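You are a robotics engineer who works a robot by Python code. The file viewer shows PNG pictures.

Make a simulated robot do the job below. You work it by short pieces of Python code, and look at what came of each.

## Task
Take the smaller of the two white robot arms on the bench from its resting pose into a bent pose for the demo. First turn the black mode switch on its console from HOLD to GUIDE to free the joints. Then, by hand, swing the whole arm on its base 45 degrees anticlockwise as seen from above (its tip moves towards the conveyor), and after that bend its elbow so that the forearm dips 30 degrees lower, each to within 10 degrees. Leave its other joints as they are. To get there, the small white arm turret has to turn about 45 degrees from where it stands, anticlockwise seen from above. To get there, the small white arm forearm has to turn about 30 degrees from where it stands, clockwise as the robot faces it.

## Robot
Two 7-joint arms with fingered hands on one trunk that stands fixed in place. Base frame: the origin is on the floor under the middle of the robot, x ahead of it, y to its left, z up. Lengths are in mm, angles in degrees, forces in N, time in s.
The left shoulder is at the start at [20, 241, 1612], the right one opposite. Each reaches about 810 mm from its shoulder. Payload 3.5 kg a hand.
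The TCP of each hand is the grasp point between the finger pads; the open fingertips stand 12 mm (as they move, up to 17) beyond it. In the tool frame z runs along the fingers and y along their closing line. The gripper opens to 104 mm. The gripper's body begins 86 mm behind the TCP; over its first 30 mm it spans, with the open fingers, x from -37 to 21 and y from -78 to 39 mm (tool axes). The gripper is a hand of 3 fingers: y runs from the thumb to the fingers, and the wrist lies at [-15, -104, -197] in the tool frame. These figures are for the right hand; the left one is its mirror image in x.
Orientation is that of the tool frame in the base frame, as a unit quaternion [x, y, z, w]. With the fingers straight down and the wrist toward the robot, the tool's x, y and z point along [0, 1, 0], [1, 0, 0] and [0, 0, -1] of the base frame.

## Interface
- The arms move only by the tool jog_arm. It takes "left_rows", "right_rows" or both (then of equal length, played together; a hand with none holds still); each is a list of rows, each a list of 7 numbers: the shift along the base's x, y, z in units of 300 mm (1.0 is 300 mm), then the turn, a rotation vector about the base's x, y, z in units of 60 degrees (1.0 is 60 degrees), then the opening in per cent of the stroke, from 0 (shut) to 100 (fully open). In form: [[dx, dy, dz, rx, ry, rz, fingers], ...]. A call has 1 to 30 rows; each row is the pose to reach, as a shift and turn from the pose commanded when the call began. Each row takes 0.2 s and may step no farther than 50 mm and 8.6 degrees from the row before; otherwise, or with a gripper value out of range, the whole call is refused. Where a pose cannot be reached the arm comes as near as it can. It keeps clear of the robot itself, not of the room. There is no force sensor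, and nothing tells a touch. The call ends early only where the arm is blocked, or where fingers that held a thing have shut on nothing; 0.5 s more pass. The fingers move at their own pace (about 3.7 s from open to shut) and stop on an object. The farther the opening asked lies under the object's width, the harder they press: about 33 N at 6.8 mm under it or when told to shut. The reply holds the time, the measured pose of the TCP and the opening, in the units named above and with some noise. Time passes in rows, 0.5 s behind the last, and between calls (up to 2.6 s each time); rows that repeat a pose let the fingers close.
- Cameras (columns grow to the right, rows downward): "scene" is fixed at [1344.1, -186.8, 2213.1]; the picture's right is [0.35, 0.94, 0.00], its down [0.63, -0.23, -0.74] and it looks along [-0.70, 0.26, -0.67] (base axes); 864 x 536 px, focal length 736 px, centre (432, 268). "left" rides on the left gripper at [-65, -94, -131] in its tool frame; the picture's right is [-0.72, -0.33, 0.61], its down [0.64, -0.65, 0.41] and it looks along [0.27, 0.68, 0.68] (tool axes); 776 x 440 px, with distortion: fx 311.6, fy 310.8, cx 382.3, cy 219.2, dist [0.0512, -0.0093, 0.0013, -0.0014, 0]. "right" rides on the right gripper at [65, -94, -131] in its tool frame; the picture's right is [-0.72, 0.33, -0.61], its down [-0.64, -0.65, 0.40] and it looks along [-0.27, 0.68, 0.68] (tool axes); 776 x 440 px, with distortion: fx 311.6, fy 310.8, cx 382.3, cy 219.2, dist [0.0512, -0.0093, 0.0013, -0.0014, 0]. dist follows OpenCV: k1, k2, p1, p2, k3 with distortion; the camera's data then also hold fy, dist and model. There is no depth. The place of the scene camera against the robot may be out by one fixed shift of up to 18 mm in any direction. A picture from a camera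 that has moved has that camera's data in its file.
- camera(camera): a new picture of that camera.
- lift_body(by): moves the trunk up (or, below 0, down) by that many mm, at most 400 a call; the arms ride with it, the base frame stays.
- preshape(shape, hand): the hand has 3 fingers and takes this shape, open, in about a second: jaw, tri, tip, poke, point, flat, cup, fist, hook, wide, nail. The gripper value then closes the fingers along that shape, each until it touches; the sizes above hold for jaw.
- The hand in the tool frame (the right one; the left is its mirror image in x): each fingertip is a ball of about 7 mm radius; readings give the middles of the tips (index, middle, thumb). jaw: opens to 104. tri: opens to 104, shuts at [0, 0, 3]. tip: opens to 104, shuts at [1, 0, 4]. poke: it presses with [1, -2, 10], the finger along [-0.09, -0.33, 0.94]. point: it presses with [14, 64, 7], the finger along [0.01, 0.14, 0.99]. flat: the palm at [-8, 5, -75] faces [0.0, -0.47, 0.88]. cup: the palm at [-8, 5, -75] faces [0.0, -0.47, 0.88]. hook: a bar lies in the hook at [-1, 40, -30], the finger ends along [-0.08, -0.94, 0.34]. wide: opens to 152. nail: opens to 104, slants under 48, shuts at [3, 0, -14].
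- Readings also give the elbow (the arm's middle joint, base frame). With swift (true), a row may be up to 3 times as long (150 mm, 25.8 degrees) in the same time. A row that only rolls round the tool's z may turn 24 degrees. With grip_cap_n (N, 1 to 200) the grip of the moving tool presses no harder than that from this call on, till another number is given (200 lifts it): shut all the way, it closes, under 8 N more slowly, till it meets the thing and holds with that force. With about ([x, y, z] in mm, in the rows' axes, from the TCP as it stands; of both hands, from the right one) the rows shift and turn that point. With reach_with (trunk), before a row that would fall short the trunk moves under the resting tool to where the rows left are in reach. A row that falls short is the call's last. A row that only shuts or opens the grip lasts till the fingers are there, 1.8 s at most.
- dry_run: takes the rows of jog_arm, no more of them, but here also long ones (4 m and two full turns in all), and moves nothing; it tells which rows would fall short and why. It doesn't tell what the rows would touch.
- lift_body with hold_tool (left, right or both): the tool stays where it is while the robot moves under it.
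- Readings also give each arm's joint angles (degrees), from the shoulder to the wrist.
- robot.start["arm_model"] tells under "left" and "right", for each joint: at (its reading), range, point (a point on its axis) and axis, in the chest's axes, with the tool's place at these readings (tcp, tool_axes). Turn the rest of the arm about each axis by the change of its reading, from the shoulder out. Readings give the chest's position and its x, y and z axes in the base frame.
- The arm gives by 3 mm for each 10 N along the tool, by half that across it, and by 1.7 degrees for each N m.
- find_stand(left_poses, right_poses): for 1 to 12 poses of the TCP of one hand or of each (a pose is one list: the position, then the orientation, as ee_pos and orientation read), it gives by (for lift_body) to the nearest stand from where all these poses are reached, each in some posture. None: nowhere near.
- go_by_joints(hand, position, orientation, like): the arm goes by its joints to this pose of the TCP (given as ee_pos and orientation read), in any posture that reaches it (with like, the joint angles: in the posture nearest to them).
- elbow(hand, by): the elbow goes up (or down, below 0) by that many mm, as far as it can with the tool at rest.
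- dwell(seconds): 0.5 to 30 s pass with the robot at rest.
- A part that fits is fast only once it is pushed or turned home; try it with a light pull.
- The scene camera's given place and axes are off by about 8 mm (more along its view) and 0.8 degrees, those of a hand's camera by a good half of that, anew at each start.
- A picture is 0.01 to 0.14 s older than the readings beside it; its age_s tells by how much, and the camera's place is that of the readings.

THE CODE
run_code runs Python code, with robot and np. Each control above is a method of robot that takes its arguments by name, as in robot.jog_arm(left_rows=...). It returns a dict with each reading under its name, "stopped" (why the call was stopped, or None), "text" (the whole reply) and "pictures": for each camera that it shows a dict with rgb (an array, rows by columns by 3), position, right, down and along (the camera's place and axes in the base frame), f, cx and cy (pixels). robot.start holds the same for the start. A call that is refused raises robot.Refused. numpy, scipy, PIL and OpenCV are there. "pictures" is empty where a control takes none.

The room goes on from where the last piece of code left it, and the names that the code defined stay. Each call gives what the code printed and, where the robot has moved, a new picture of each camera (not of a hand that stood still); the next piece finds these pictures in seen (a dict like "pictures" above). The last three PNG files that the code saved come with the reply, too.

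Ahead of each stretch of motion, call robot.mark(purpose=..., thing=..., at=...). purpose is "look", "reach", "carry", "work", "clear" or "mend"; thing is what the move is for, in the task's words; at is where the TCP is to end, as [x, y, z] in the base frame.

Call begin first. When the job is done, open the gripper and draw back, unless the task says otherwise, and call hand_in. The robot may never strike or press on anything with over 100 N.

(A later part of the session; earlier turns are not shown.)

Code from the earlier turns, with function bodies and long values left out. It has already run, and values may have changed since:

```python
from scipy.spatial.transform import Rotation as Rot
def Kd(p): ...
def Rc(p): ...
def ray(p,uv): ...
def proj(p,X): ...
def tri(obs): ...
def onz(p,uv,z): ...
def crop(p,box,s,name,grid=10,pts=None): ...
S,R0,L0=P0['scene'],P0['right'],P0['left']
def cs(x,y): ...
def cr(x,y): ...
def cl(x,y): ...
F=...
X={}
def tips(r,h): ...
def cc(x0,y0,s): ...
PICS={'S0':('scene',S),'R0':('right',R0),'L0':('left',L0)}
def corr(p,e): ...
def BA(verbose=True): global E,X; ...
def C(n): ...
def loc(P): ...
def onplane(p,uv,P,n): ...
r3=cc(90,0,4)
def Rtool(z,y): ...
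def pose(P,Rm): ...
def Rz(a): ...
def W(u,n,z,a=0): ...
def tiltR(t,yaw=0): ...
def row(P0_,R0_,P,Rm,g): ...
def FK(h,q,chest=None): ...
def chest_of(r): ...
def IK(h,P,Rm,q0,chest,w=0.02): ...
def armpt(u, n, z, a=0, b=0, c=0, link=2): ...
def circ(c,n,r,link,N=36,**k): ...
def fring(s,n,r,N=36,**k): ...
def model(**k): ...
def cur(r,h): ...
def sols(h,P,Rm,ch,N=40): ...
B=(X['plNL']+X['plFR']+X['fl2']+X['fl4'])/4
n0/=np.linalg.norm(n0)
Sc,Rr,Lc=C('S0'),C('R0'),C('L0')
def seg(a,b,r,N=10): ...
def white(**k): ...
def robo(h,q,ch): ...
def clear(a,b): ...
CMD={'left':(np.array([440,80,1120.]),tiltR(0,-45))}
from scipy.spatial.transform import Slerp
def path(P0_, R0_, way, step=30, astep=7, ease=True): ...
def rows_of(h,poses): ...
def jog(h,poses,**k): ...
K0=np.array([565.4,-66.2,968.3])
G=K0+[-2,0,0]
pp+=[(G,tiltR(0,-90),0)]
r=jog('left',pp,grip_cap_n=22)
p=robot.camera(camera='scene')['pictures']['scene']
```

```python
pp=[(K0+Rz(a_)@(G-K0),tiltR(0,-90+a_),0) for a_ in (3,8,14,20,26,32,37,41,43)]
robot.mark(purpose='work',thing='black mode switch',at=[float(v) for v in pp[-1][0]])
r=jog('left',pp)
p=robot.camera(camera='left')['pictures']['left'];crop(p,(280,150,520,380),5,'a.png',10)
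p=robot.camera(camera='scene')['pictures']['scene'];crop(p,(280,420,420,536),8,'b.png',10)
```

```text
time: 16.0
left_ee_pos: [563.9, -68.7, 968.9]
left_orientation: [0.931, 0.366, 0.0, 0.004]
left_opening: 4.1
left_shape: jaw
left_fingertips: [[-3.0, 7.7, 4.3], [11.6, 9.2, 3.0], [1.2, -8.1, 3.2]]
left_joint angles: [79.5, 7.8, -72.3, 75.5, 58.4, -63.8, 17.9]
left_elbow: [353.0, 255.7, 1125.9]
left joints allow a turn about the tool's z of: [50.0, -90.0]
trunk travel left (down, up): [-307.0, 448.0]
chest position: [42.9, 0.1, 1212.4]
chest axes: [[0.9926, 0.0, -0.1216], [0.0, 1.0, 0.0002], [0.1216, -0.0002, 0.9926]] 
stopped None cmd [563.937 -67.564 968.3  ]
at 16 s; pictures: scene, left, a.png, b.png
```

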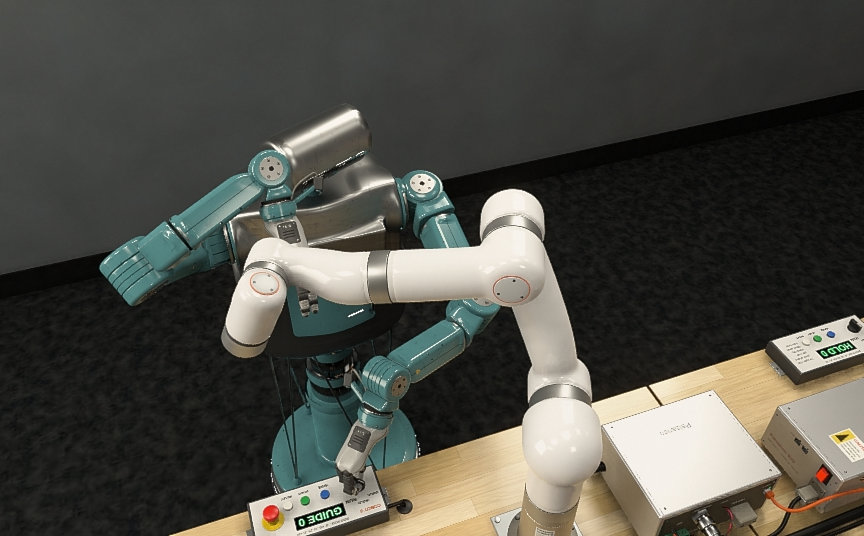

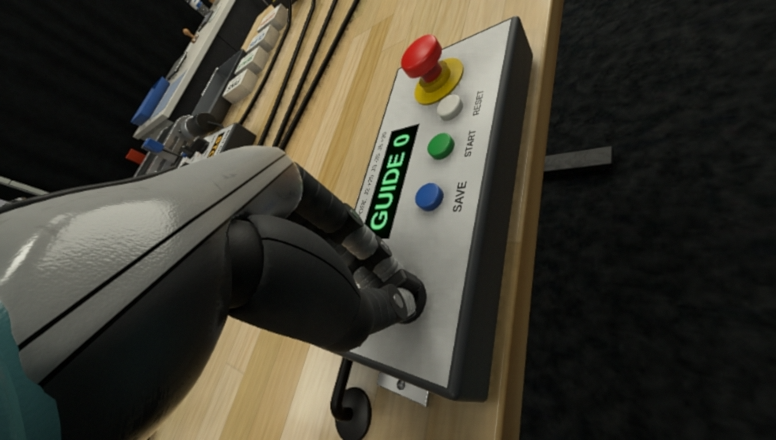

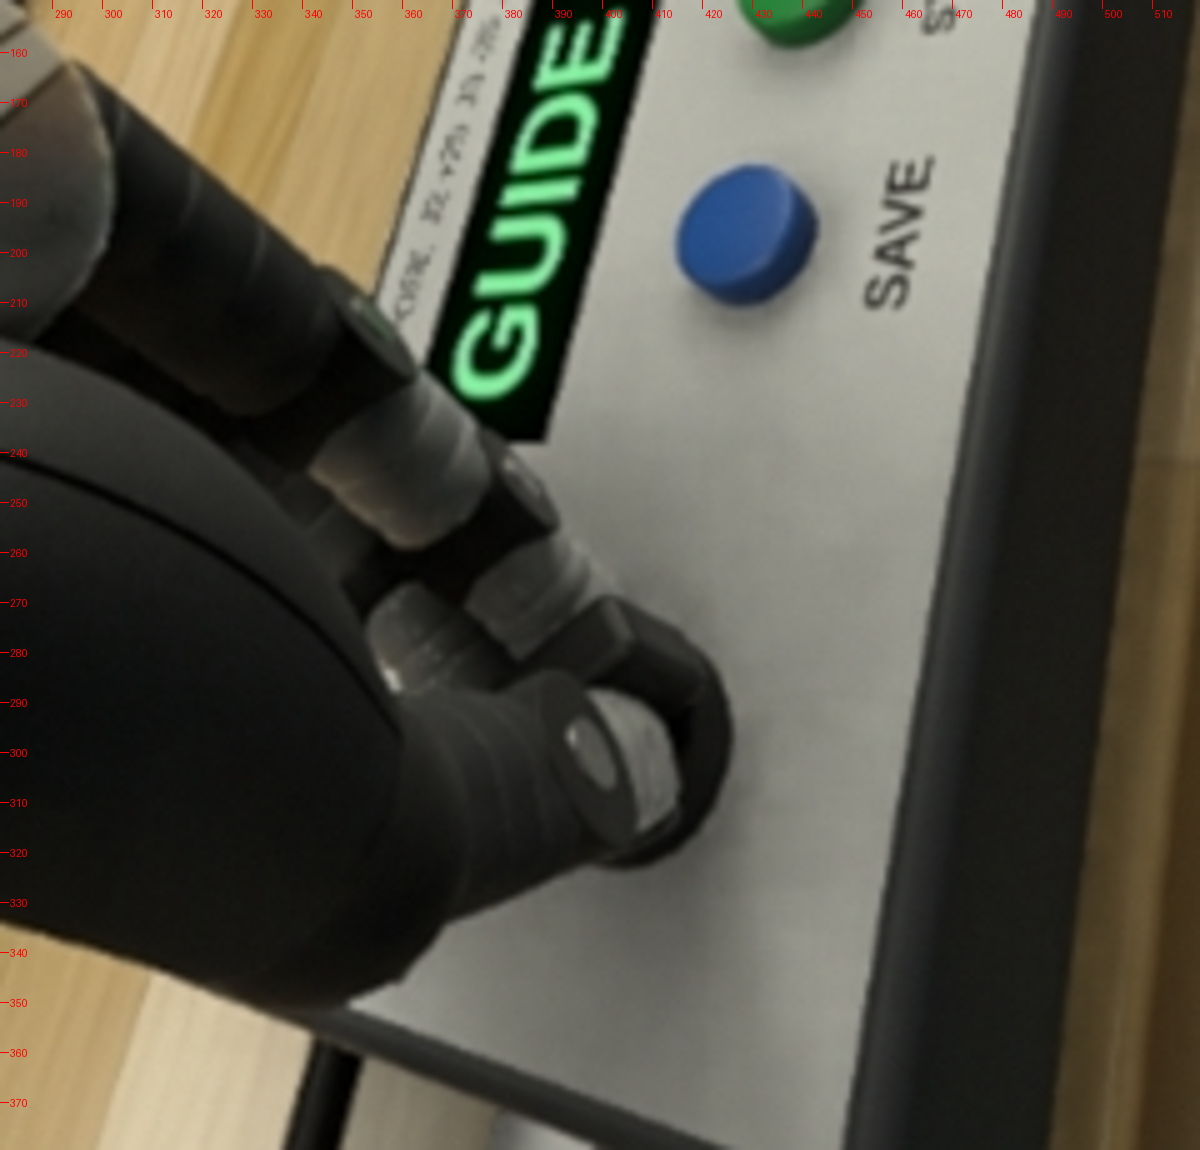

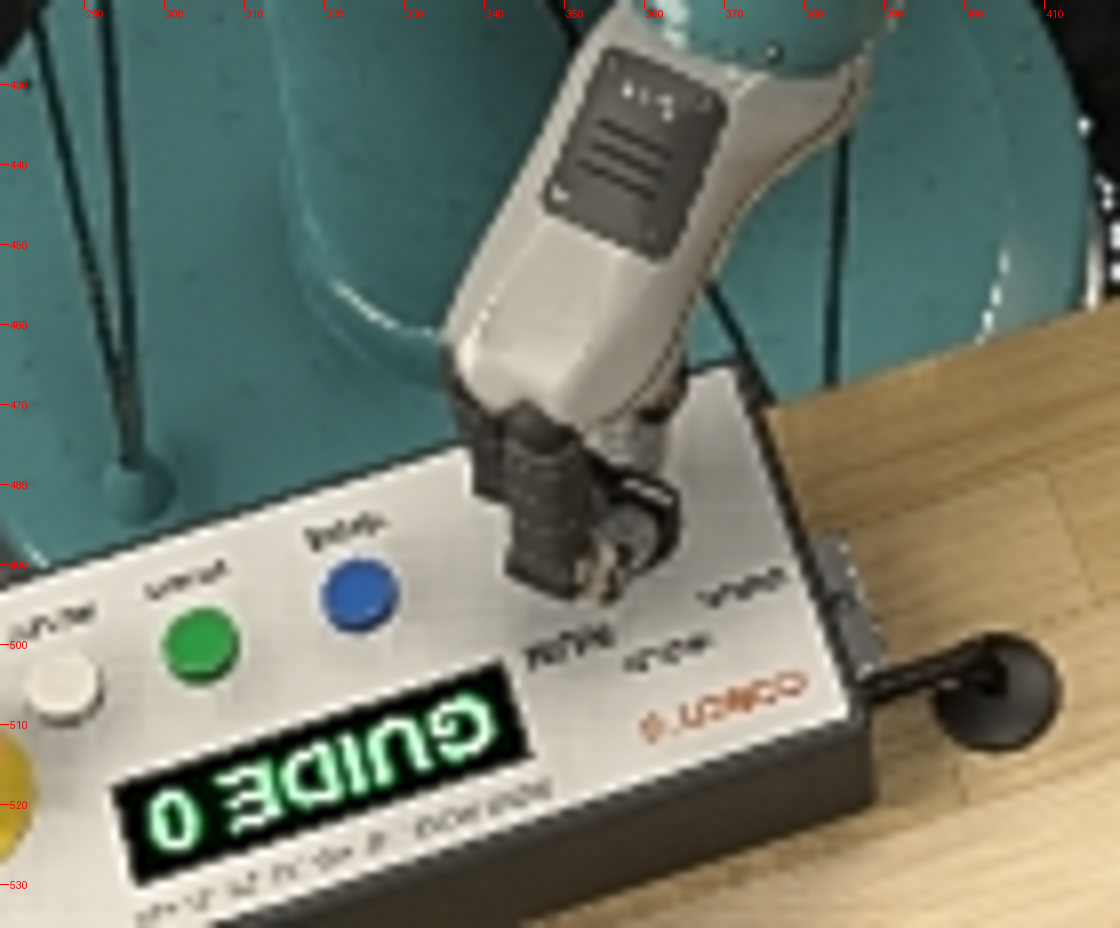

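```python
r4=r
WR=np.array([457.2,1477.]);NC=144.5
ch=chest_of(r4)
CMD['right']=(np.array([336.5,-81.5,1277.]),tiltR(0,0))
TIP=np.array([0,106,-19.])
def handR(pitch,yaw): return tiltR(28+pitch,yaw)   # pitch of the flat fingers above level
def tcp_for(tip,Rm): return tip-Rm@TIP
def plan(p0,y0,p1=-3,y1=12):
    o=[]
    Rm=handR(p0,y0);o.append((tcp_for(armpt(WR[0],NC+35,WR[1]),Rm),Rm,100))
    for a_ in np.linspace(0,45,10):
        Rm=handR(p0+(p1-p0)*a_/45,y0+(y1-y0)*a_/45);o.append((tcp_for(armpt(WR[0],NC+7,WR[1],a=a_),Rm),Rm,100))
    Rm=handR(p1,y1)
    o.append((tcp_for(armpt(WR[0],NC+20,WR[1]+45,a=45),Rm),Rm,100))
    o.append((tcp_for(armpt(WR[0],105,WR[1]+48,a=45),Rm),Rm,100))
    n=Rz(45)@n0
    for b_ in np.linspace(0,32,5):
        Rb_=Rot.from_rotvec(-n*np.radians(b_)).as_matrix()@Rm
        o.append((tcp_for(armpt(WR[0],105,WR[1]+38,a=45,b=b_),Rb_),Rb_,100))
    return o
def emu(poses,zc):
    return [(ch[0]+ch[1]@(P-np.array([0,0,zc])),ch[1]@Rm,g) for P,Rm,g in poses]
for zc in (1490,1440):
  for p0,y0 in ((-28,0),(-15,0),(-15,-15),(-10,-20),(-5,-25),(-20,-15)):
    pl=plan(p0,y0)
    print(zc,p0,y0,pl[0][0].round(0),robot.dry_run(right_rows=rows_of('right',emu(pl,zc)))['text'].split('\n')[0])
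chh=(np.array([0,0,1490.]),np.eye(3))
q=np.array(r4['right_joint angles'])
for P,Rm,g in plan(-20,-15):
    q,ep,er=IK('right',P,Rm,q,chh);p=FK('right',q,chh)[2];print(q.round(0),round(ep,1),round(er,1),p[3].round(0),p[5].round(0))
```

```text
1490 -28 0 [ 310. -111. 1458.] right hand would fall short: row 13, 14 (row 13: joint 7 at its end (1 is at the shoulder); short by 10.0 mm and 0.0 degrees; another posture of the arm reaches the last pose; with reach_with the robot looks for a place from which the rows are in reach)
1490 -15 0 [ 317. -111. 1435.] right hand would fall short: row 1, 13, 14 (row 1: joint 4 at its end (1 is at the shoulder); short by 21.0 mm and 1.0 degrees; another posture of the arm reaches the last pose; with reach_with the robot looks for a place from which the rows are in reach)
1490 -15 -15 [ 321.  -85. 1435.] right hand would fall short: row 13, 14 (row 13: joint 7 at its end (1 is at the shoulder); short by 11.0 mm and 0.0 degrees; another posture of the arm reaches the last pose; with reach_with the robot looks for a place from which the rows are in reach)
1490 -10 -20 [ 327.  -78. 1426.] right hand would fall short: row 13, 14 (row 13: joint 7 at its end (1 is at the shoulder); short by 11.0 mm and 0.0 degrees; another posture of the arm reaches the last pose; with reach_with the robot looks for a place from which the rows are in reach)
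1490 -5 -25 [ 335.  -73. 1418.] right hand would fall short: row 13, 14 (row 13: joint 7 at its end (1 is at the shoulder); short by 11.0 mm and 0.0 degrees; another posture of the arm reaches the last pose; with reach_with the robot looks for a place from which the rows are in reach)
1490 -20 -15 [ 318.  -84. 1443.] right hand would fall short: row 13, 14 (row 13: joint 7 at its end (1 is at the shoulder); short by 11.0 mm and 0.0 degrees; another posture of the arm reaches the last pose; with reach_with the robot looks for a place from which the rows are in reach)
1440 -28 0 [ 310. -111. 1458.] right hand would fall short: row 13, 14, 15 (row 13: joint 7 at its end (1 is at the shoulder); short by 28.0 mm and 0.0 degrees; another posture of the arm reaches the last pose; with reach_with the robot looks for a place from which the rows are in reach)
1440 -15 0 [ 317. -111. 1435.] right hand would fall short: row 13, 14, 15 (row 13: joint 7 at its end (1 is at the shoulder); short by 28.0 mm and 0.0 degrees; another posture of the arm reaches the last pose; with reach_with the robot looks for a place from which the rows are in reach)
1440 -15 -15 [ 321.  -85. 1435.] right hand would fall short: row 13, 14, 15 (row 13: joint 7 at its end (1 is at the shoulder); short by 28.0 mm and 0.0 degrees; another posture of the arm reaches the last pose; with reach_with the robot looks for a place from which the rows are in reach)
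1440 -10 -20 [ 327.  -78. 1426.] right hand would fall short: row 13, 14, 15 (row 13: joint 7 at its end (1 is at the shoulder); short by 28.0 mm and 0.0 degrees; another posture of the arm reaches the last pose; with reach_with the robot looks for a place from which the rows are in reach)
1440 -5 -25 [ 335.  -73. 1418.] right hand would fall short: row 13, 14, 15 (row 13: joint 7 at its end (1 is at the shoulder); short by 27.0 mm and 0.0 degrees; another posture of the arm reaches the last pose; with reach_with the robot looks for a place from which the rows are in reach)
1440 -20 -15 [ 318.  -84. 1443.] right hand would fall short: row 13, 14, 15 (row 13: joint 7 at its end (1 is at the shoulder); short by 28.0 mm and 0.0 degrees; another posture of the arm reaches the last pose; with reach_with the robot looks for a place from which the rows are in reach)
[116.  23. -79. 135. -95. 114. -59.] 0.0 0.0 [ 277. -330. 1623.] [ 187.  -65. 1624.]
[ 115.   27.  -81.  133. -100.  112.  -65.] 0.0 0.0 [ 274. -350. 1614.] [ 213.  -77. 1624.]
[ 113.   36.  -83.  134. -107.  106.  -76.] 0.0 0.0 [ 259. -394. 1596.] [ 238. -115. 1617.]
[ 111.   44.  -85.  132. -114.   99.  -87.] 0.0 0.0 [ 240. -429. 1578.] [ 266. -151. 1609.]
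[ 109.   50.  -87.  129. -120.   91.  -97.] 0.0 0.0 [ 224. -453. 1562.] [ 297. -185. 1601.]
[ 107.   54.  -88.  123. -124.   82. -106.] 0.0 0.0 [ 213. -466. 1549.] [ 331. -216. 1592.]
[ 104.   55.  -89.  115. -126.   72. -114.] 0.0 0.0 [ 210. -471. 1539.] [ 367. -244. 1584.]
[ 102.   54.  -90.  106. -126.   63. -122.] 0.0 0.0 [ 214. -469. 1532.] [ 405. -269. 1576.]
[ 100.   52.  -90.   95. -123.   53. -131.] 0.0 0.0 [ 226. -460. 1527.] [ 445. -290. 1567.]
[  98.   47.  -89.   82. -118.   45. -142.] 0.0 0.0 [ 244. -442. 1522.] [ 487. -308. 1558.]
[  95.   40.  -87.   65. -108.   37. -158.] 0.0 0.0 [ 267. -414. 1514.] [ 530. -323. 1550.]
[ 100.   42.  -86.   67. -106.   43. -160.] 0.0 0.0 [ 260. -420. 1533.] [ 517. -327. 1595.]
[ 103.   27.  -96.   44.  -90.   36. -171.] 5.1 1.1 [ 295. -353. 1551.] [ 567. -302. 1595.]
[ 102.   27.  -97.   44.  -90.   35. -171.] 4.1 0.9 [ 295. -354. 1546.] [ 568. -303. 1585.]
[  95.   28.  -88.   44.  -90.   34. -171.] 2.2 0.5 [ 298. -359. 1513.] [ 572. -311. 1540.]
[  87.   28.  -80.   44.  -90.   33. -171.] 0.8 0.2 [ 299. -359. 1479.] [ 574. -312. 1492.]
[  80.   27.  -74.   45.  -88.   31. -171.] 0.1 0.0 [ 297. -355. 1447.] [ 573. -306. 1445.]
[  73.   26.  -69.   45.  -86.   29. -171.] 0.0 0.0 [ 294. -347. 1417.] [ 568. -293. 1399.]
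at 16 s; pictures: scene
```

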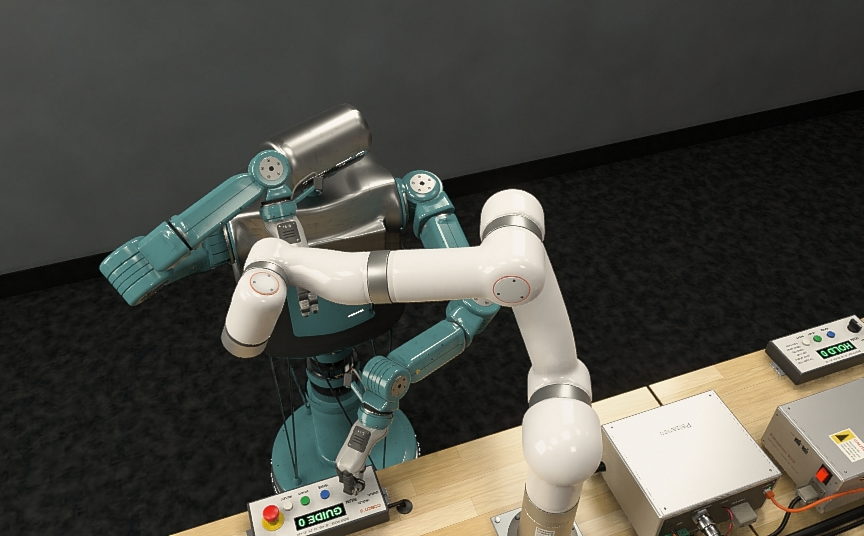

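```python
for zc in (1510,1480):
  for p1,y1 in ((0,16),(0,20),(4,16),(4,20),(8,15),(0,25)):
    pl=plan(-12,-18,p1,y1)
    chh=(np.array([0,0,zc*1.]),np.eye(3));q=np.array(r4['right_joint angles']);Q=[]
    for P,Rm,g in pl:
        q,ep,er=IK('right',P,Rm,q,chh);Q.append(q)
    print(zc,p1,y1,robot.dry_run(right_rows=rows_of('right',emu(pl,zc)))['text'].split('\n')[0][:130],Q[0].round(0),Q[12].round(0),Q[-1].round(0))
```

```text
1510 0 16 right hand would fall short: row 13, 14, 15, 16, 17, 18 (row 13: joint 7 at its end (1 is at the shoulder); short by 35.0 mm and 0 [ 118.   16.  -91.  139. -102.  114.  -46.] [ 101.   31.  -98.   50.  -90.   28. -171.] [  67.   27.  -67.   50.  -90.   22. -171.]
1510 0 20 right hand would fall short: row 11, 12, 13, 14, 15, 16, 17, 18 (row 11: joint 7 at its end (1 is at the shoulder); short by 15.0  [ 118.   16.  -91.  139. -102.  114.  -46.] [ 101.   34.  -99.   54.  -90.   26. -171.] [  66.   29.  -67.   53.  -90.   20. -171.]
1510 4 16 every row is in reach [ 118.   16.  -91.  139. -102.  114.  -46.] [  99.   32.  -99.   50.  -90.   22. -171.] [  66.   27.  -68.   50.  -90.   16. -171.]
1510 4 20 every row is in reach [ 118.   16.  -91.  139. -102.  114.  -46.] [ 100.   34. -100.   54.  -90.   20. -171.] [  65.   29.  -69.   53.  -90.   14. -171.]
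1510 8 15 every row is in reach [ 118.   16.  -91.  139. -102.  114.  -46.] [  98.   31. -100.   49.  -90.   17. -171.] [  65.   25.  -69.   48.  -90.   10. -171.]
1510 0 25 right hand would fall short: row 11, 12, 13, 14, 15, 16, 17, 18 (row 11: joint 7 at its end (1 is at the shoulder); short by 42.0  [ 118.   16.  -91.  139. -102.  114.  -46.] [ 102.   36. -101.   58.  -90.   24. -171.] [  66.   32.  -69.   57.  -90.   17. -171.]
1480 0 16 right hand would fall short: row 13, 14, 15, 16, 17, 18 (row 13: joint 7 at its end (1 is at the shoulder); short by 44.0 mm and 0 [122.  18. -87. 136. -98. 114. -50.] [ 103.   31.  -97.   49.  -90.   31. -171.] [  70.   28.  -65.   50.  -90.   25. -171.]
1480 0 20 right hand would fall short: row 11, 12, 13, 14, 15, 16, 17, 18 (row 11: joint 7 at its end (1 is at the shoulder); short by 14.0  [122.  18. -87. 136. -98. 114. -50.] [ 103.   33.  -98.   53.  -90.   29. -171.] [  68.   30.  -65.   54.  -90.   23. -171.]
1480 4 16 right hand would fall short: row 13, 14, 15, 16, 17, 18 (row 13: joint 7 at its end (1 is at the shoulder); short by 30.0 mm and 0 [122.  18. -87. 136. -98. 114. -50.] [ 102.   31.  -98.   50.  -90.   25. -171.] [  68.   27.  -66.   50.  -90.   19. -171.]
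1480 4 20 right hand would fall short: row 11, 12, 13, 14, 15, 16, 17, 18 (row 11: joint 7 at its end (1 is at the shoulder); short by 12.0  [122.  18. -87. 136. -98. 114. -50.] [ 102.   34.  -99.   53.  -90.   24. -171.] [  67.   29.  -67.   54.  -90.   17. -171.]
1480 8 15 every row is in reach [122.  18. -87. 136. -98. 114. -50.] [ 100.   31.  -99.   49.  -90.   20. -171.] [  71.   27.  -78.   49.  -82.   10. -170.]
1480 0 25 right hand would fall short: row 11, 12, 13, 14, 15, 16, 17, 18 (row 11: joint 7 at its end (1 is at the shoulder); short by 43.0  [122.  18. -87. 136. -98. 114. -50.] [ 104.   36. -100.   57.  -90.   27. -171.] [  68.   32.  -67.   58.  -90.   21. -171.]
at 16 s; pictures: scene
```

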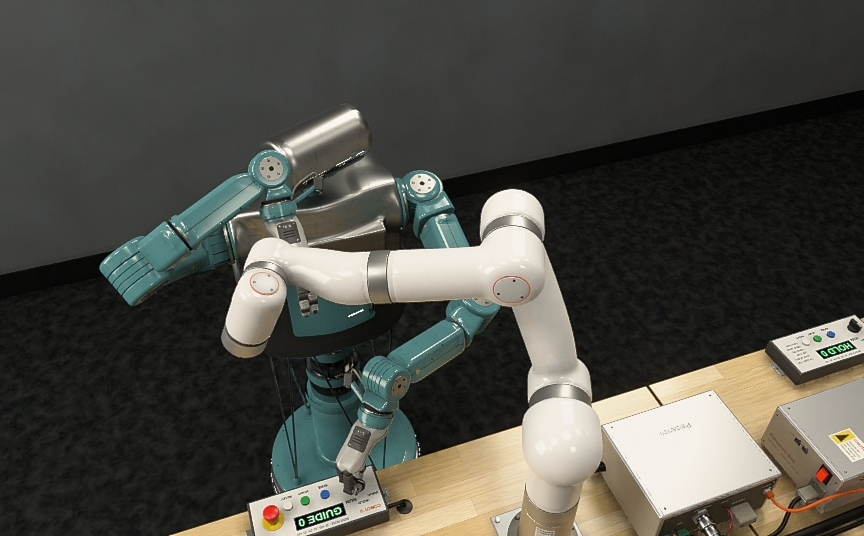

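```python
for zc in (1510,1480):
  for p1,y1 in ((0,7),(0,4),(0,0),(-4,4),(-4,0),(-8,0)):
    pl=plan(-12,-18,p1,y1)
    chh=(np.array([0,0,zc*1.]),np.eye(3));q=np.array(r4['right_joint angles']);Q=[]
    for P,Rm,g in pl:
        q,ep,er=IK('right',P,Rm,q,chh);Q.append(q)
    print(zc,p1,y1,robot.dry_run(right_rows=rows_of('right',emu(pl,zc)))['text'].split('\n')[0][:130],Q[0].round(0),Q[12].round(0),Q[-1].round(0))
```

```text
1510 0 7 every row is in reach [ 118.   16.  -91.  139. -102.  114.  -46.] [ 103.   28. -103.   49. -102.   30. -152.] [  81.   27.  -97.   50.  -90.   15. -143.]
1510 0 4 every row is in reach [ 118.   16.  -91.  139. -102.  114.  -46.] [ 104.   27. -105.   51. -109.   32. -143.] [  83.   26. -100.   52. -103.   17. -127.]
1510 0 0 every row is in reach [ 118.   16.  -91.  139. -102.  114.  -46.] [ 104.   26. -105.   52. -116.   35. -133.] [  84.   25. -100.   53. -113.   21. -114.]
1510 -4 4 every row is in reach [ 118.   16.  -91.  139. -102.  114.  -46.] [ 103.   25.  -99.   46. -103.   38. -152.] [  82.   26.  -92.   48.  -91.   23. -144.]
1510 -4 0 every row is in reach [ 118.   16.  -91.  139. -102.  114.  -46.] [ 104.   24. -101.   48. -110.   40. -142.] [  84.   25.  -95.   50. -100.   26. -131.]
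1510 -8 0 every row is in reach [ 118.   16.  -91.  139. -102.  114.  -46.] [ 104.   21.  -97.   42. -104.   46. -151.] [  83.   23.  -89.   45.  -92.   32. -143.]
1480 0 7 every row is in reach [122.  18. -87. 136. -98. 114. -50.] [ 103.   27.  -96.   46. -101.   35. -158.] [  83.   28.  -93.   53.  -96.   19. -139.]
1480 0 4 every row is in reach [122.  18. -87. 136. -98. 114. -50.] [ 104.   26.  -98.   48. -107.   36. -149.] [  84.   28.  -94.   54. -105.   22. -127.]
1480 0 0 every row is in reach [122.  18. -87. 136. -98. 114. -50.] [ 105.   25.  -99.   50. -114.   39. -139.] [  86.   26.  -95.   56. -113.   26. -117.]
1480 -4 4 every row is in reach [122.  18. -87. 136. -98. 114. -50.] [ 104.   23.  -94.   42. -103.   42. -157.] [  83.   27.  -89.   51.  -94.   28. -142.]
1480 -4 0 every row is in reach [122.  18. -87. 136. -98. 114. -50.] [ 105.   22.  -96.   44. -109.   44. -148.] [  85.   26.  -91.   52. -102.   31. -131.]
1480 -8 0 every row is in reach [122.  18. -87. 136. -98. 114. -50.] [ 105.   18.  -92.   36. -104.   49. -156.] [  85.   24.  -86.   47.  -94.   36. -142.]
at 16 s; pictures: scene
```

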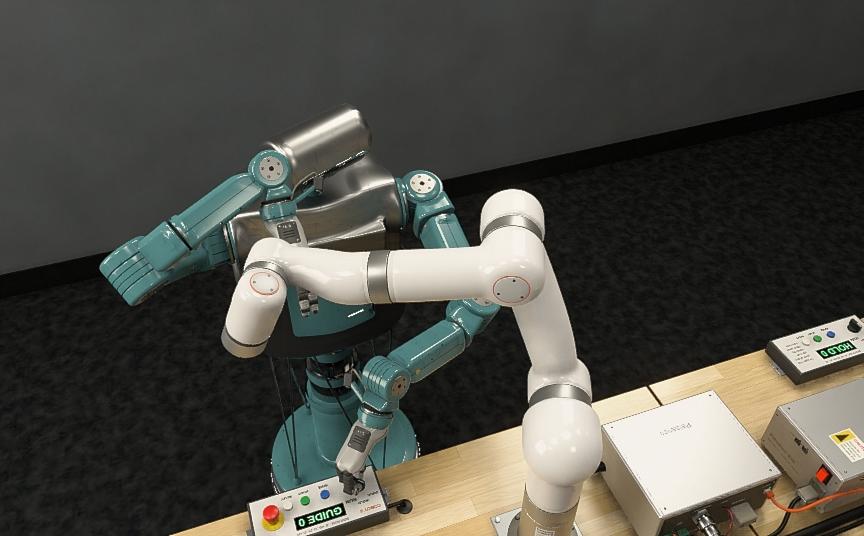

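```python
P,Rm=CMD['left']
pp=[(P,Rm,22)]+path(P,Rm,[(P+[0,0,35],Rm,30),(P+[-30,40,65],tiltR(0,-44),60),([410,180,1050],tiltR(0,-30),100)],step=32)
print(robot.dry_run(left_rows=rows_of('left',pp))['text'])
robot.mark(purpose='clear',thing='black mode switch',at=[410,180,1050])
r=jog('left',pp);r5=r
p=robot.camera(camera='scene')['pictures']['scene'];crop(p,(280,440,420,536),8,'b.png',10)
```

```text
every row is in reach
left fingertips at the last pose, as now bent (base frame): [[415.0, 173.0, 1046.0], [423.0, 185.0, 1047.0], [403.0, 185.0, 1047.0]]
time: 20.3
left_ee_pos: [411.0, 180.0, 1049.1]
left_orientation: [0.866, 0.5, 0.001, 0.002]
left_opening: 97.1
left_shape: jaw
left_fingertips: [[-5.9, 57.9, 3.1], [10.9, 59.4, 4.2], [0.5, -58.3, 1.0]]
left_joint angles: [76.7, 61.5, -58.2, 137.3, 68.4, -78.7, 42.4]
left_elbow: [225.3, 493.1, 1166.9]
left joints allow a turn about the tool's z of: [210.0, -120.0]
trunk travel left (down, up): [-307.0, 448.0]
chest position: [45.4, -0.8, 1213.1]
chest axes: [[0.9925, 0.0, -0.1221], [0.0, 1.0, 0.0], [0.1221, 0.0, 0.9925]] 
stopped None cmd [ 410.  180. 1050.]
at 21 s; pictures: scene, left, b.png
```

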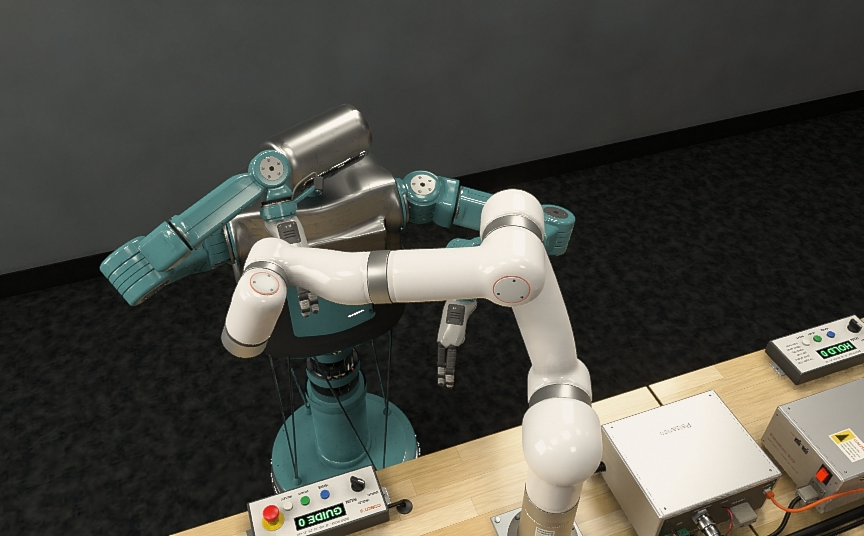

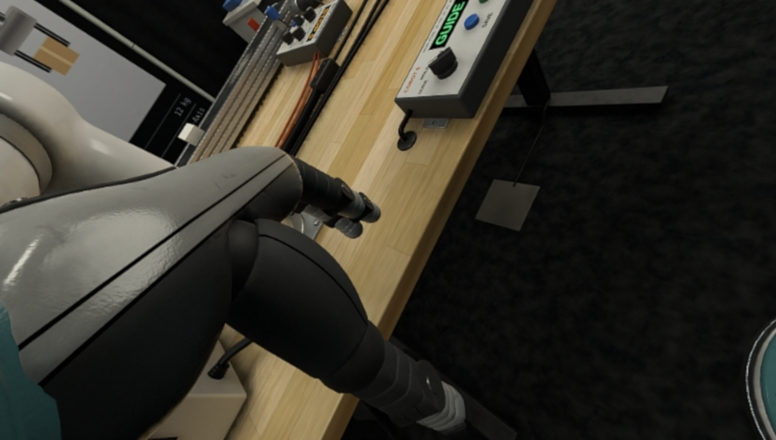

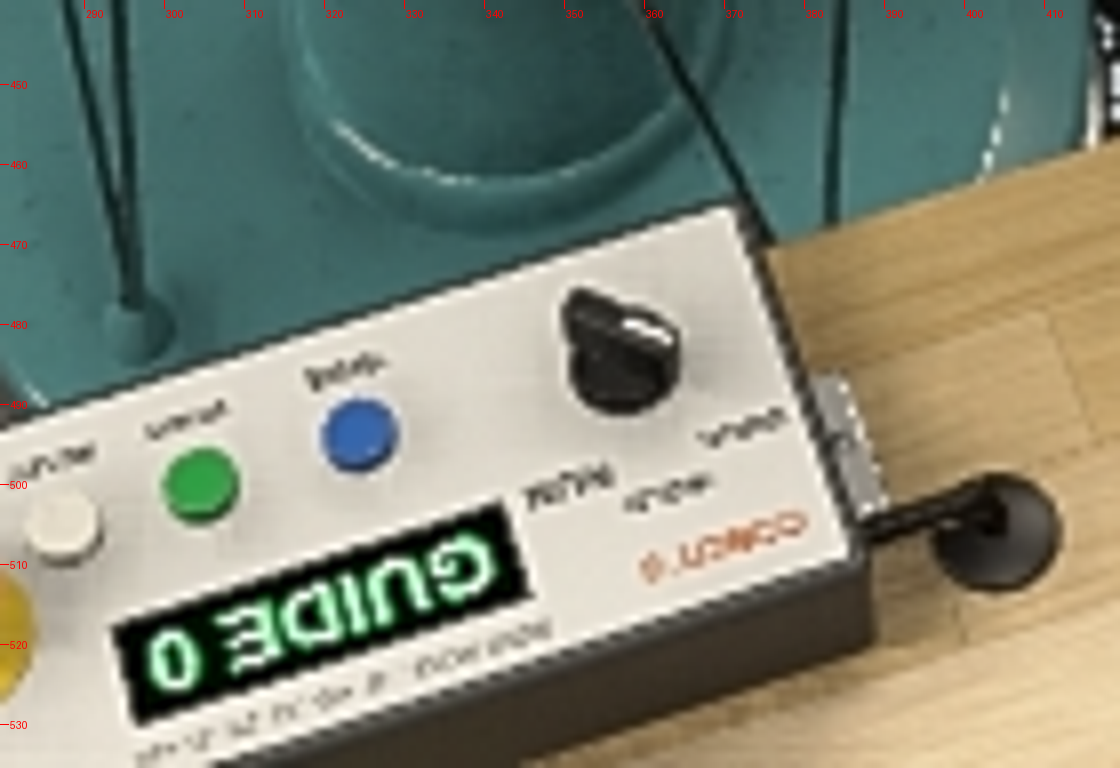

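```python
robot.mark(purpose='reach',thing='small white arm forearm',at=[324,-80,1430])
r=robot.lift_body(by=275);print(r['stopped'])
if r['stopped'] is None and r['right_ee_pos'][2]>1540:
    r=robot.preshape(shape='flat',hand='right')
print(r['text']);r6=r
```

```text
None
time: 26.7
left_ee_pos: [410.0, 178.7, 1326.3]
left_orientation: [0.866, 0.5, 0.0, 0.001]
left_opening: 97.1
left_shape: jaw
left_fingertips: [[-5.9, 57.9, 3.1], [10.9, 59.4, 4.2], [0.5, -58.3, 1.0]]
left_joint angles: [61.2, 53.3, -47.6, 128.1, 65.3, -84.1, 34.0]
left_elbow: [206.6, 468.4, 1408.4]
right_ee_pos: [335.6, -81.2, 1552.0]
right_orientation: [0.708, 0.706, 0.0, -0.001]
right_opening: 0.2
right_shape: flat
right_fingertips: [[12.2, 93.4, -21.1], [-10.9, 102.9, -16.2], [49.9, 51.2, -45.3]]
right_joint angles: [117.3, 25.2, -62.0, 113.8, -89.0, 115.3, -93.3]
right_elbow: [269.6, -346.6, 1626.5]
trunk travel left (down, up): [-582.0, 173.0]
chest position: [3.0, 0.2, 1487.2]
chest axes: [[1.0, 0.0, -0.0074], [0.0, 1.0, 0.0], [0.0074, 0.0, 1.0]]
at 27 s; pictures: scene, right, left
```

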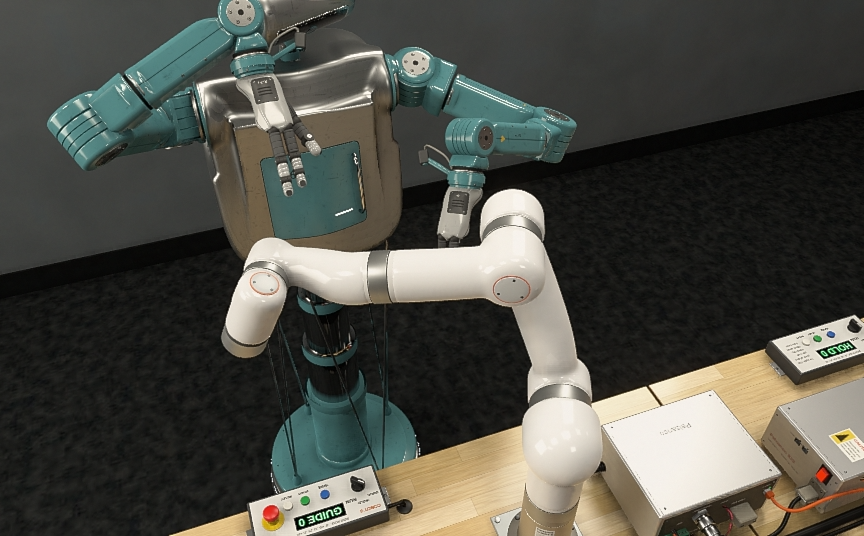

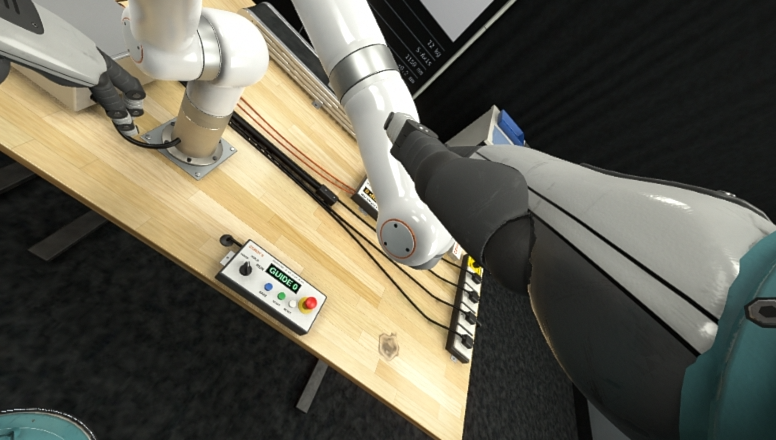

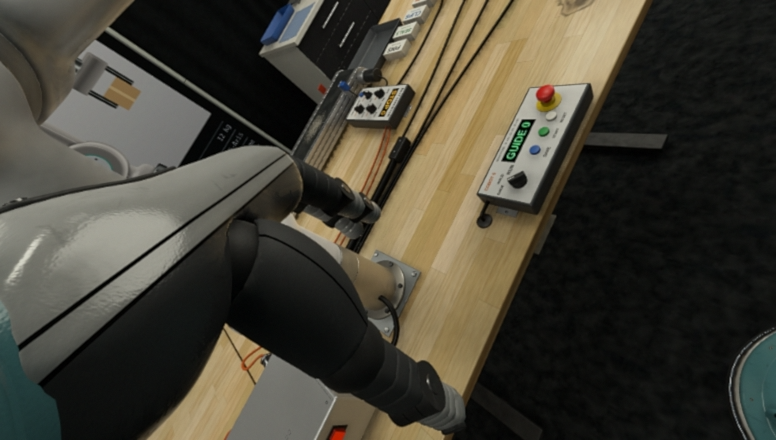

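```python
PICS['R2']=('right',seen['right'])
crop(seen['right'],(320,30,470,280),5,'a.png',10,proj(C('R2'),model()))
crop(seen['right'],(370,205,450,275),14,'b.png',10)
crop(seen['scene'],(220,60,350,210),8,'c.png',10,proj(Sc,tips(r6,'right')))
def dark(p,uv,rad=3):
    g=p['rgb'].astype(float).mean(2);u,v=uv
    for i in range(3):
        x0,y0=int(round(u)),int(round(v));w=g[y0-rad:y0+rad+1,x0-rad:x0+rad+1]
        yy,xx=np.mgrid[y0-rad:y0+rad+1,x0-rad:x0+rad+1]
        w=np.clip(np.median(w)*.8+w.min()*.2-w,0,None)*((xx-u)**2+(yy-v)**2<=rad**2)
        u,v=(w*xx).sum()/w.sum(),(w*yy).sum()/w.sum()
    return np.array([u,v])
ws=[]
for u in [(962,1058),(940,1110),(1000,1134)]:
    u0_=dark(R0,r3(*u),2);g_=proj(C('R2'),onplane(Rr,u0_,B+143*n0,n0))[0];u1=dark(seen['right'],g_,3)
    P,e=tri([(Rr,u0_),(C('R2'),u1)]);ws.append(loc(P));print(u0_,g_,u1,loc(P),e)
print(np.mean(ws,0))
```

```text
[330.18  264.099] [394.773 225.431] [395.174 225.28 ] [ 444.92   143.975 1484.104] [array([0., 0.]), array([-0., -0.])]
[324.479 276.883] [384.507 243.345] [384.959 243.138] [ 455.343  144.276 1459.805] [array([ 0., -0.]), array([-0., -0.])]
[339.598 283.036] [406.6   249.508] [407.081 249.429] [ 471.352  144.104 1481.237] [array([0., 0.]), array([-0. , -0.1])]
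[ 457.205  144.118 1475.049]
at 27 s; pictures: a.png, b.png, c.png
```

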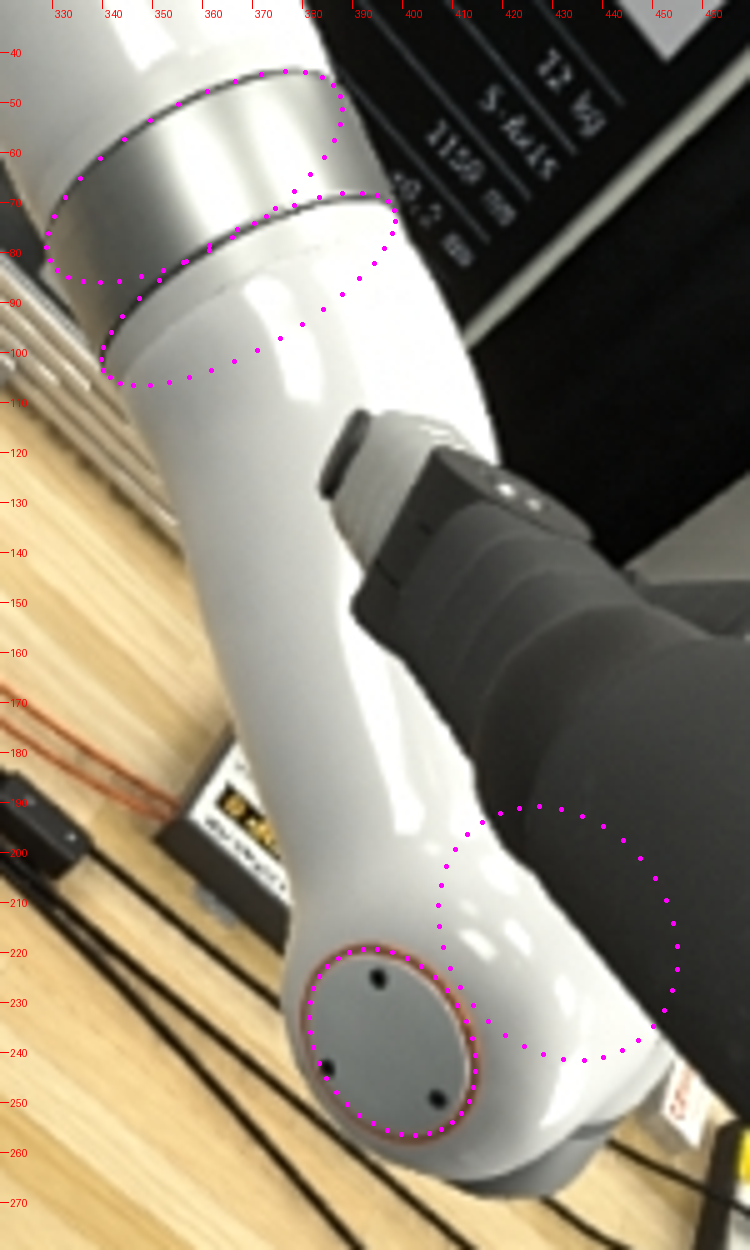

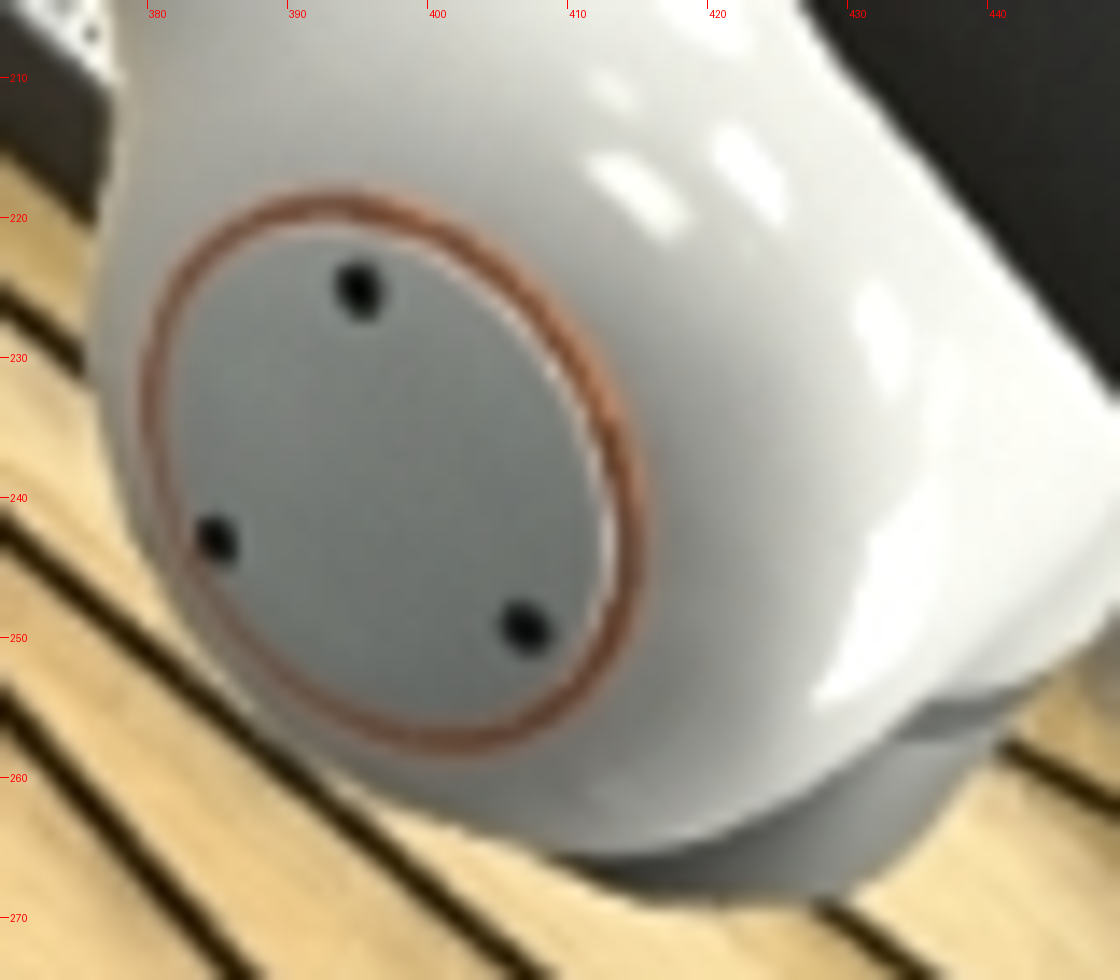

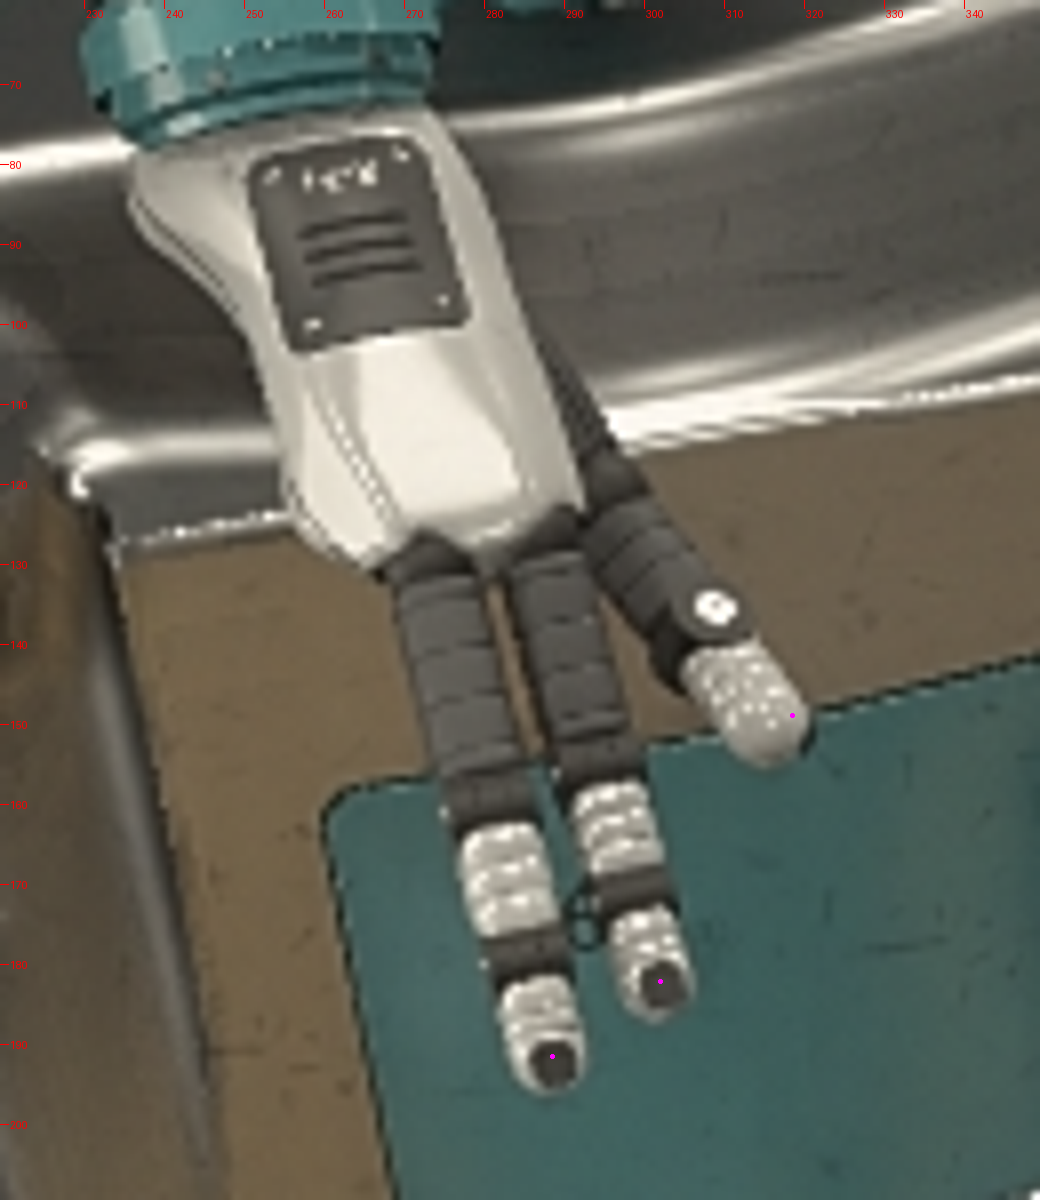

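```python
WR=np.array([457.2,1475.]);NC=144.
WS=np.array(ws)
TIP=np.array([-10.9,102.9,-16.2])
CMD['right']=(np.array([336.3,-81.5,1552.]),tiltR(0,0))
ch=chest_of(r6)
def swing(a_,p0=-5,y0=-23,p1=0,y1=5,gap=0):
    t=a_/45;Rm=handR(p0+(p1-p0)*min(1,3*t),y0+(y1-y0)*t)
    return (tcp_for(armpt(WR[0]+3,NC+7+gap,WR[1],a=a_),Rm),Rm,100)
for p0,y0 in ((-5,-23),(0,-25),(-8,-20)):
    pp=path(*CMD['right'],[swing(0,p0,y0,gap=18)],step=22,astep=6)+[swing(a_,p0,y0) for a_ in (0,3,6,10,15,20,25,30,35,40,45)]
    print(robot.dry_run(right_rows=rows_of('right',pp))['text'].split('\n')[0])
    print([loc(P+Rm@TIP).round(0).tolist() for P,Rm,g in pp[:-10]])
```

```text
every row is in reach
[[433.0, 166.0, 1561.0], [437.0, 164.0, 1550.0], [441.0, 164.0, 1537.0], [446.0, 164.0, 1523.0], [450.0, 165.0, 1508.0], [454.0, 166.0, 1495.0], [458.0, 168.0, 1483.0], [460.0, 169.0, 1475.0], [460.0, 151.0, 1475.0]]
every row is in reach
[[433.0, 165.0, 1562.0], [436.0, 164.0, 1553.0], [440.0, 163.0, 1542.0], [444.0, 163.0, 1529.0], [448.0, 163.0, 1517.0], [452.0, 164.0, 1504.0], [455.0, 166.0, 1492.0], [458.0, 167.0, 1482.0], [460.0, 169.0, 1475.0], [460.0, 151.0, 1475.0]]
every row is in reach
[[433.0, 166.0, 1561.0], [437.0, 165.0, 1550.0], [441.0, 165.0, 1537.0], [445.0, 165.0, 1522.0], [450.0, 165.0, 1508.0], [454.0, 167.0, 1494.0], [458.0, 168.0, 1483.0], [460.0, 169.0, 1475.0], [460.0, 151.0, 1475.0]]
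at 30 s; pictures: scene
```

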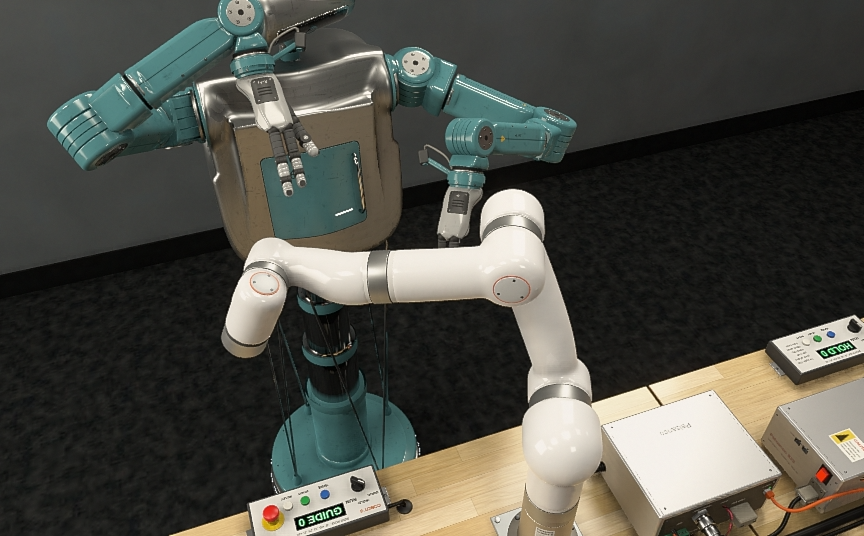

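```python
sw=lambda a_,gap=0:swing(a_,-2,-25,0,5,gap)
pp=path(*CMD['right'],[sw(0,22)],step=22,astep=6)+[sw(0,13),sw(0,6),sw(0,1)]+[sw(a_) for a_ in (.4,1,1.7,2.4,3)]
d=robot.dry_run(right_rows=rows_of('right',pp))['text'];print(d)
assert d.startswith('every')
robot.mark(purpose='reach',thing='small white arm forearm',at=[float(v) for v in pp[-1][0]])
r=jog('right',pp)
def tipangle(r):
    t=loc(tips(r,'right')[1]);rad=np.hypot(t[0],t[1])
    return np.degrees(np.arcsin((NC+7)/rad)-np.arctan2(t[1],t[0])),np.sqrt(rad**2-(NC+7)**2),t[2]
print(tipangle(r))
def shot(n): return corr(robot.camera(camera=n)['pictures'][n],E[n])
ps,pr=shot('scene'),shot('right')
crop(ps,(200,150,620,400),3.5,'a.png',20,proj(ps,model(a=3)))
crop(pr,(200,0,560,300),4,'b.png',20,proj(pr,model(a=3)[108:]))
```

```text
every row is in reach
right fingertips at the last pose, as now bent (base frame): [[460.0, -118.0, 1475.0], [462.0, -143.0, 1479.0], [430.0, -73.0, 1482.0]]
time: 35.8
right_ee_pos: [384.5, -97.8, 1413.5]
right_orientation: [0.812, 0.537, 0.128, 0.19]
right_opening: 0.2
right_shape: flat
right_fingertips: [[11.1, 93.6, -21.9], [-11.0, 106.4, -19.5], [39.7, 55.5, -47.3]]
right_joint angles: [138.1, 10.8, -114.4, 133.8, -106.2, 97.1, -41.0]
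right_elbow: [233.9, -271.9, 1699.7]
right joints allow a turn about the tool's z of: [260.0, -90.0]
trunk travel left (down, up): [-582.0, 173.0]
chest position: [1.8, -0.0, 1487.9]
chest axes: [[1.0, 0.0, -0.007], [0.0, 1.0, 0.0], [0.007, 0.0, 1.0]] 
stopped None cmd [ 386.078  -99.134 1414.737]
(np.float64(2.950922912663561), np.float64(460.0464446678972), np.float64(1478.360060868009))
at 37 s; pictures: scene, right, a.png, b.png
```

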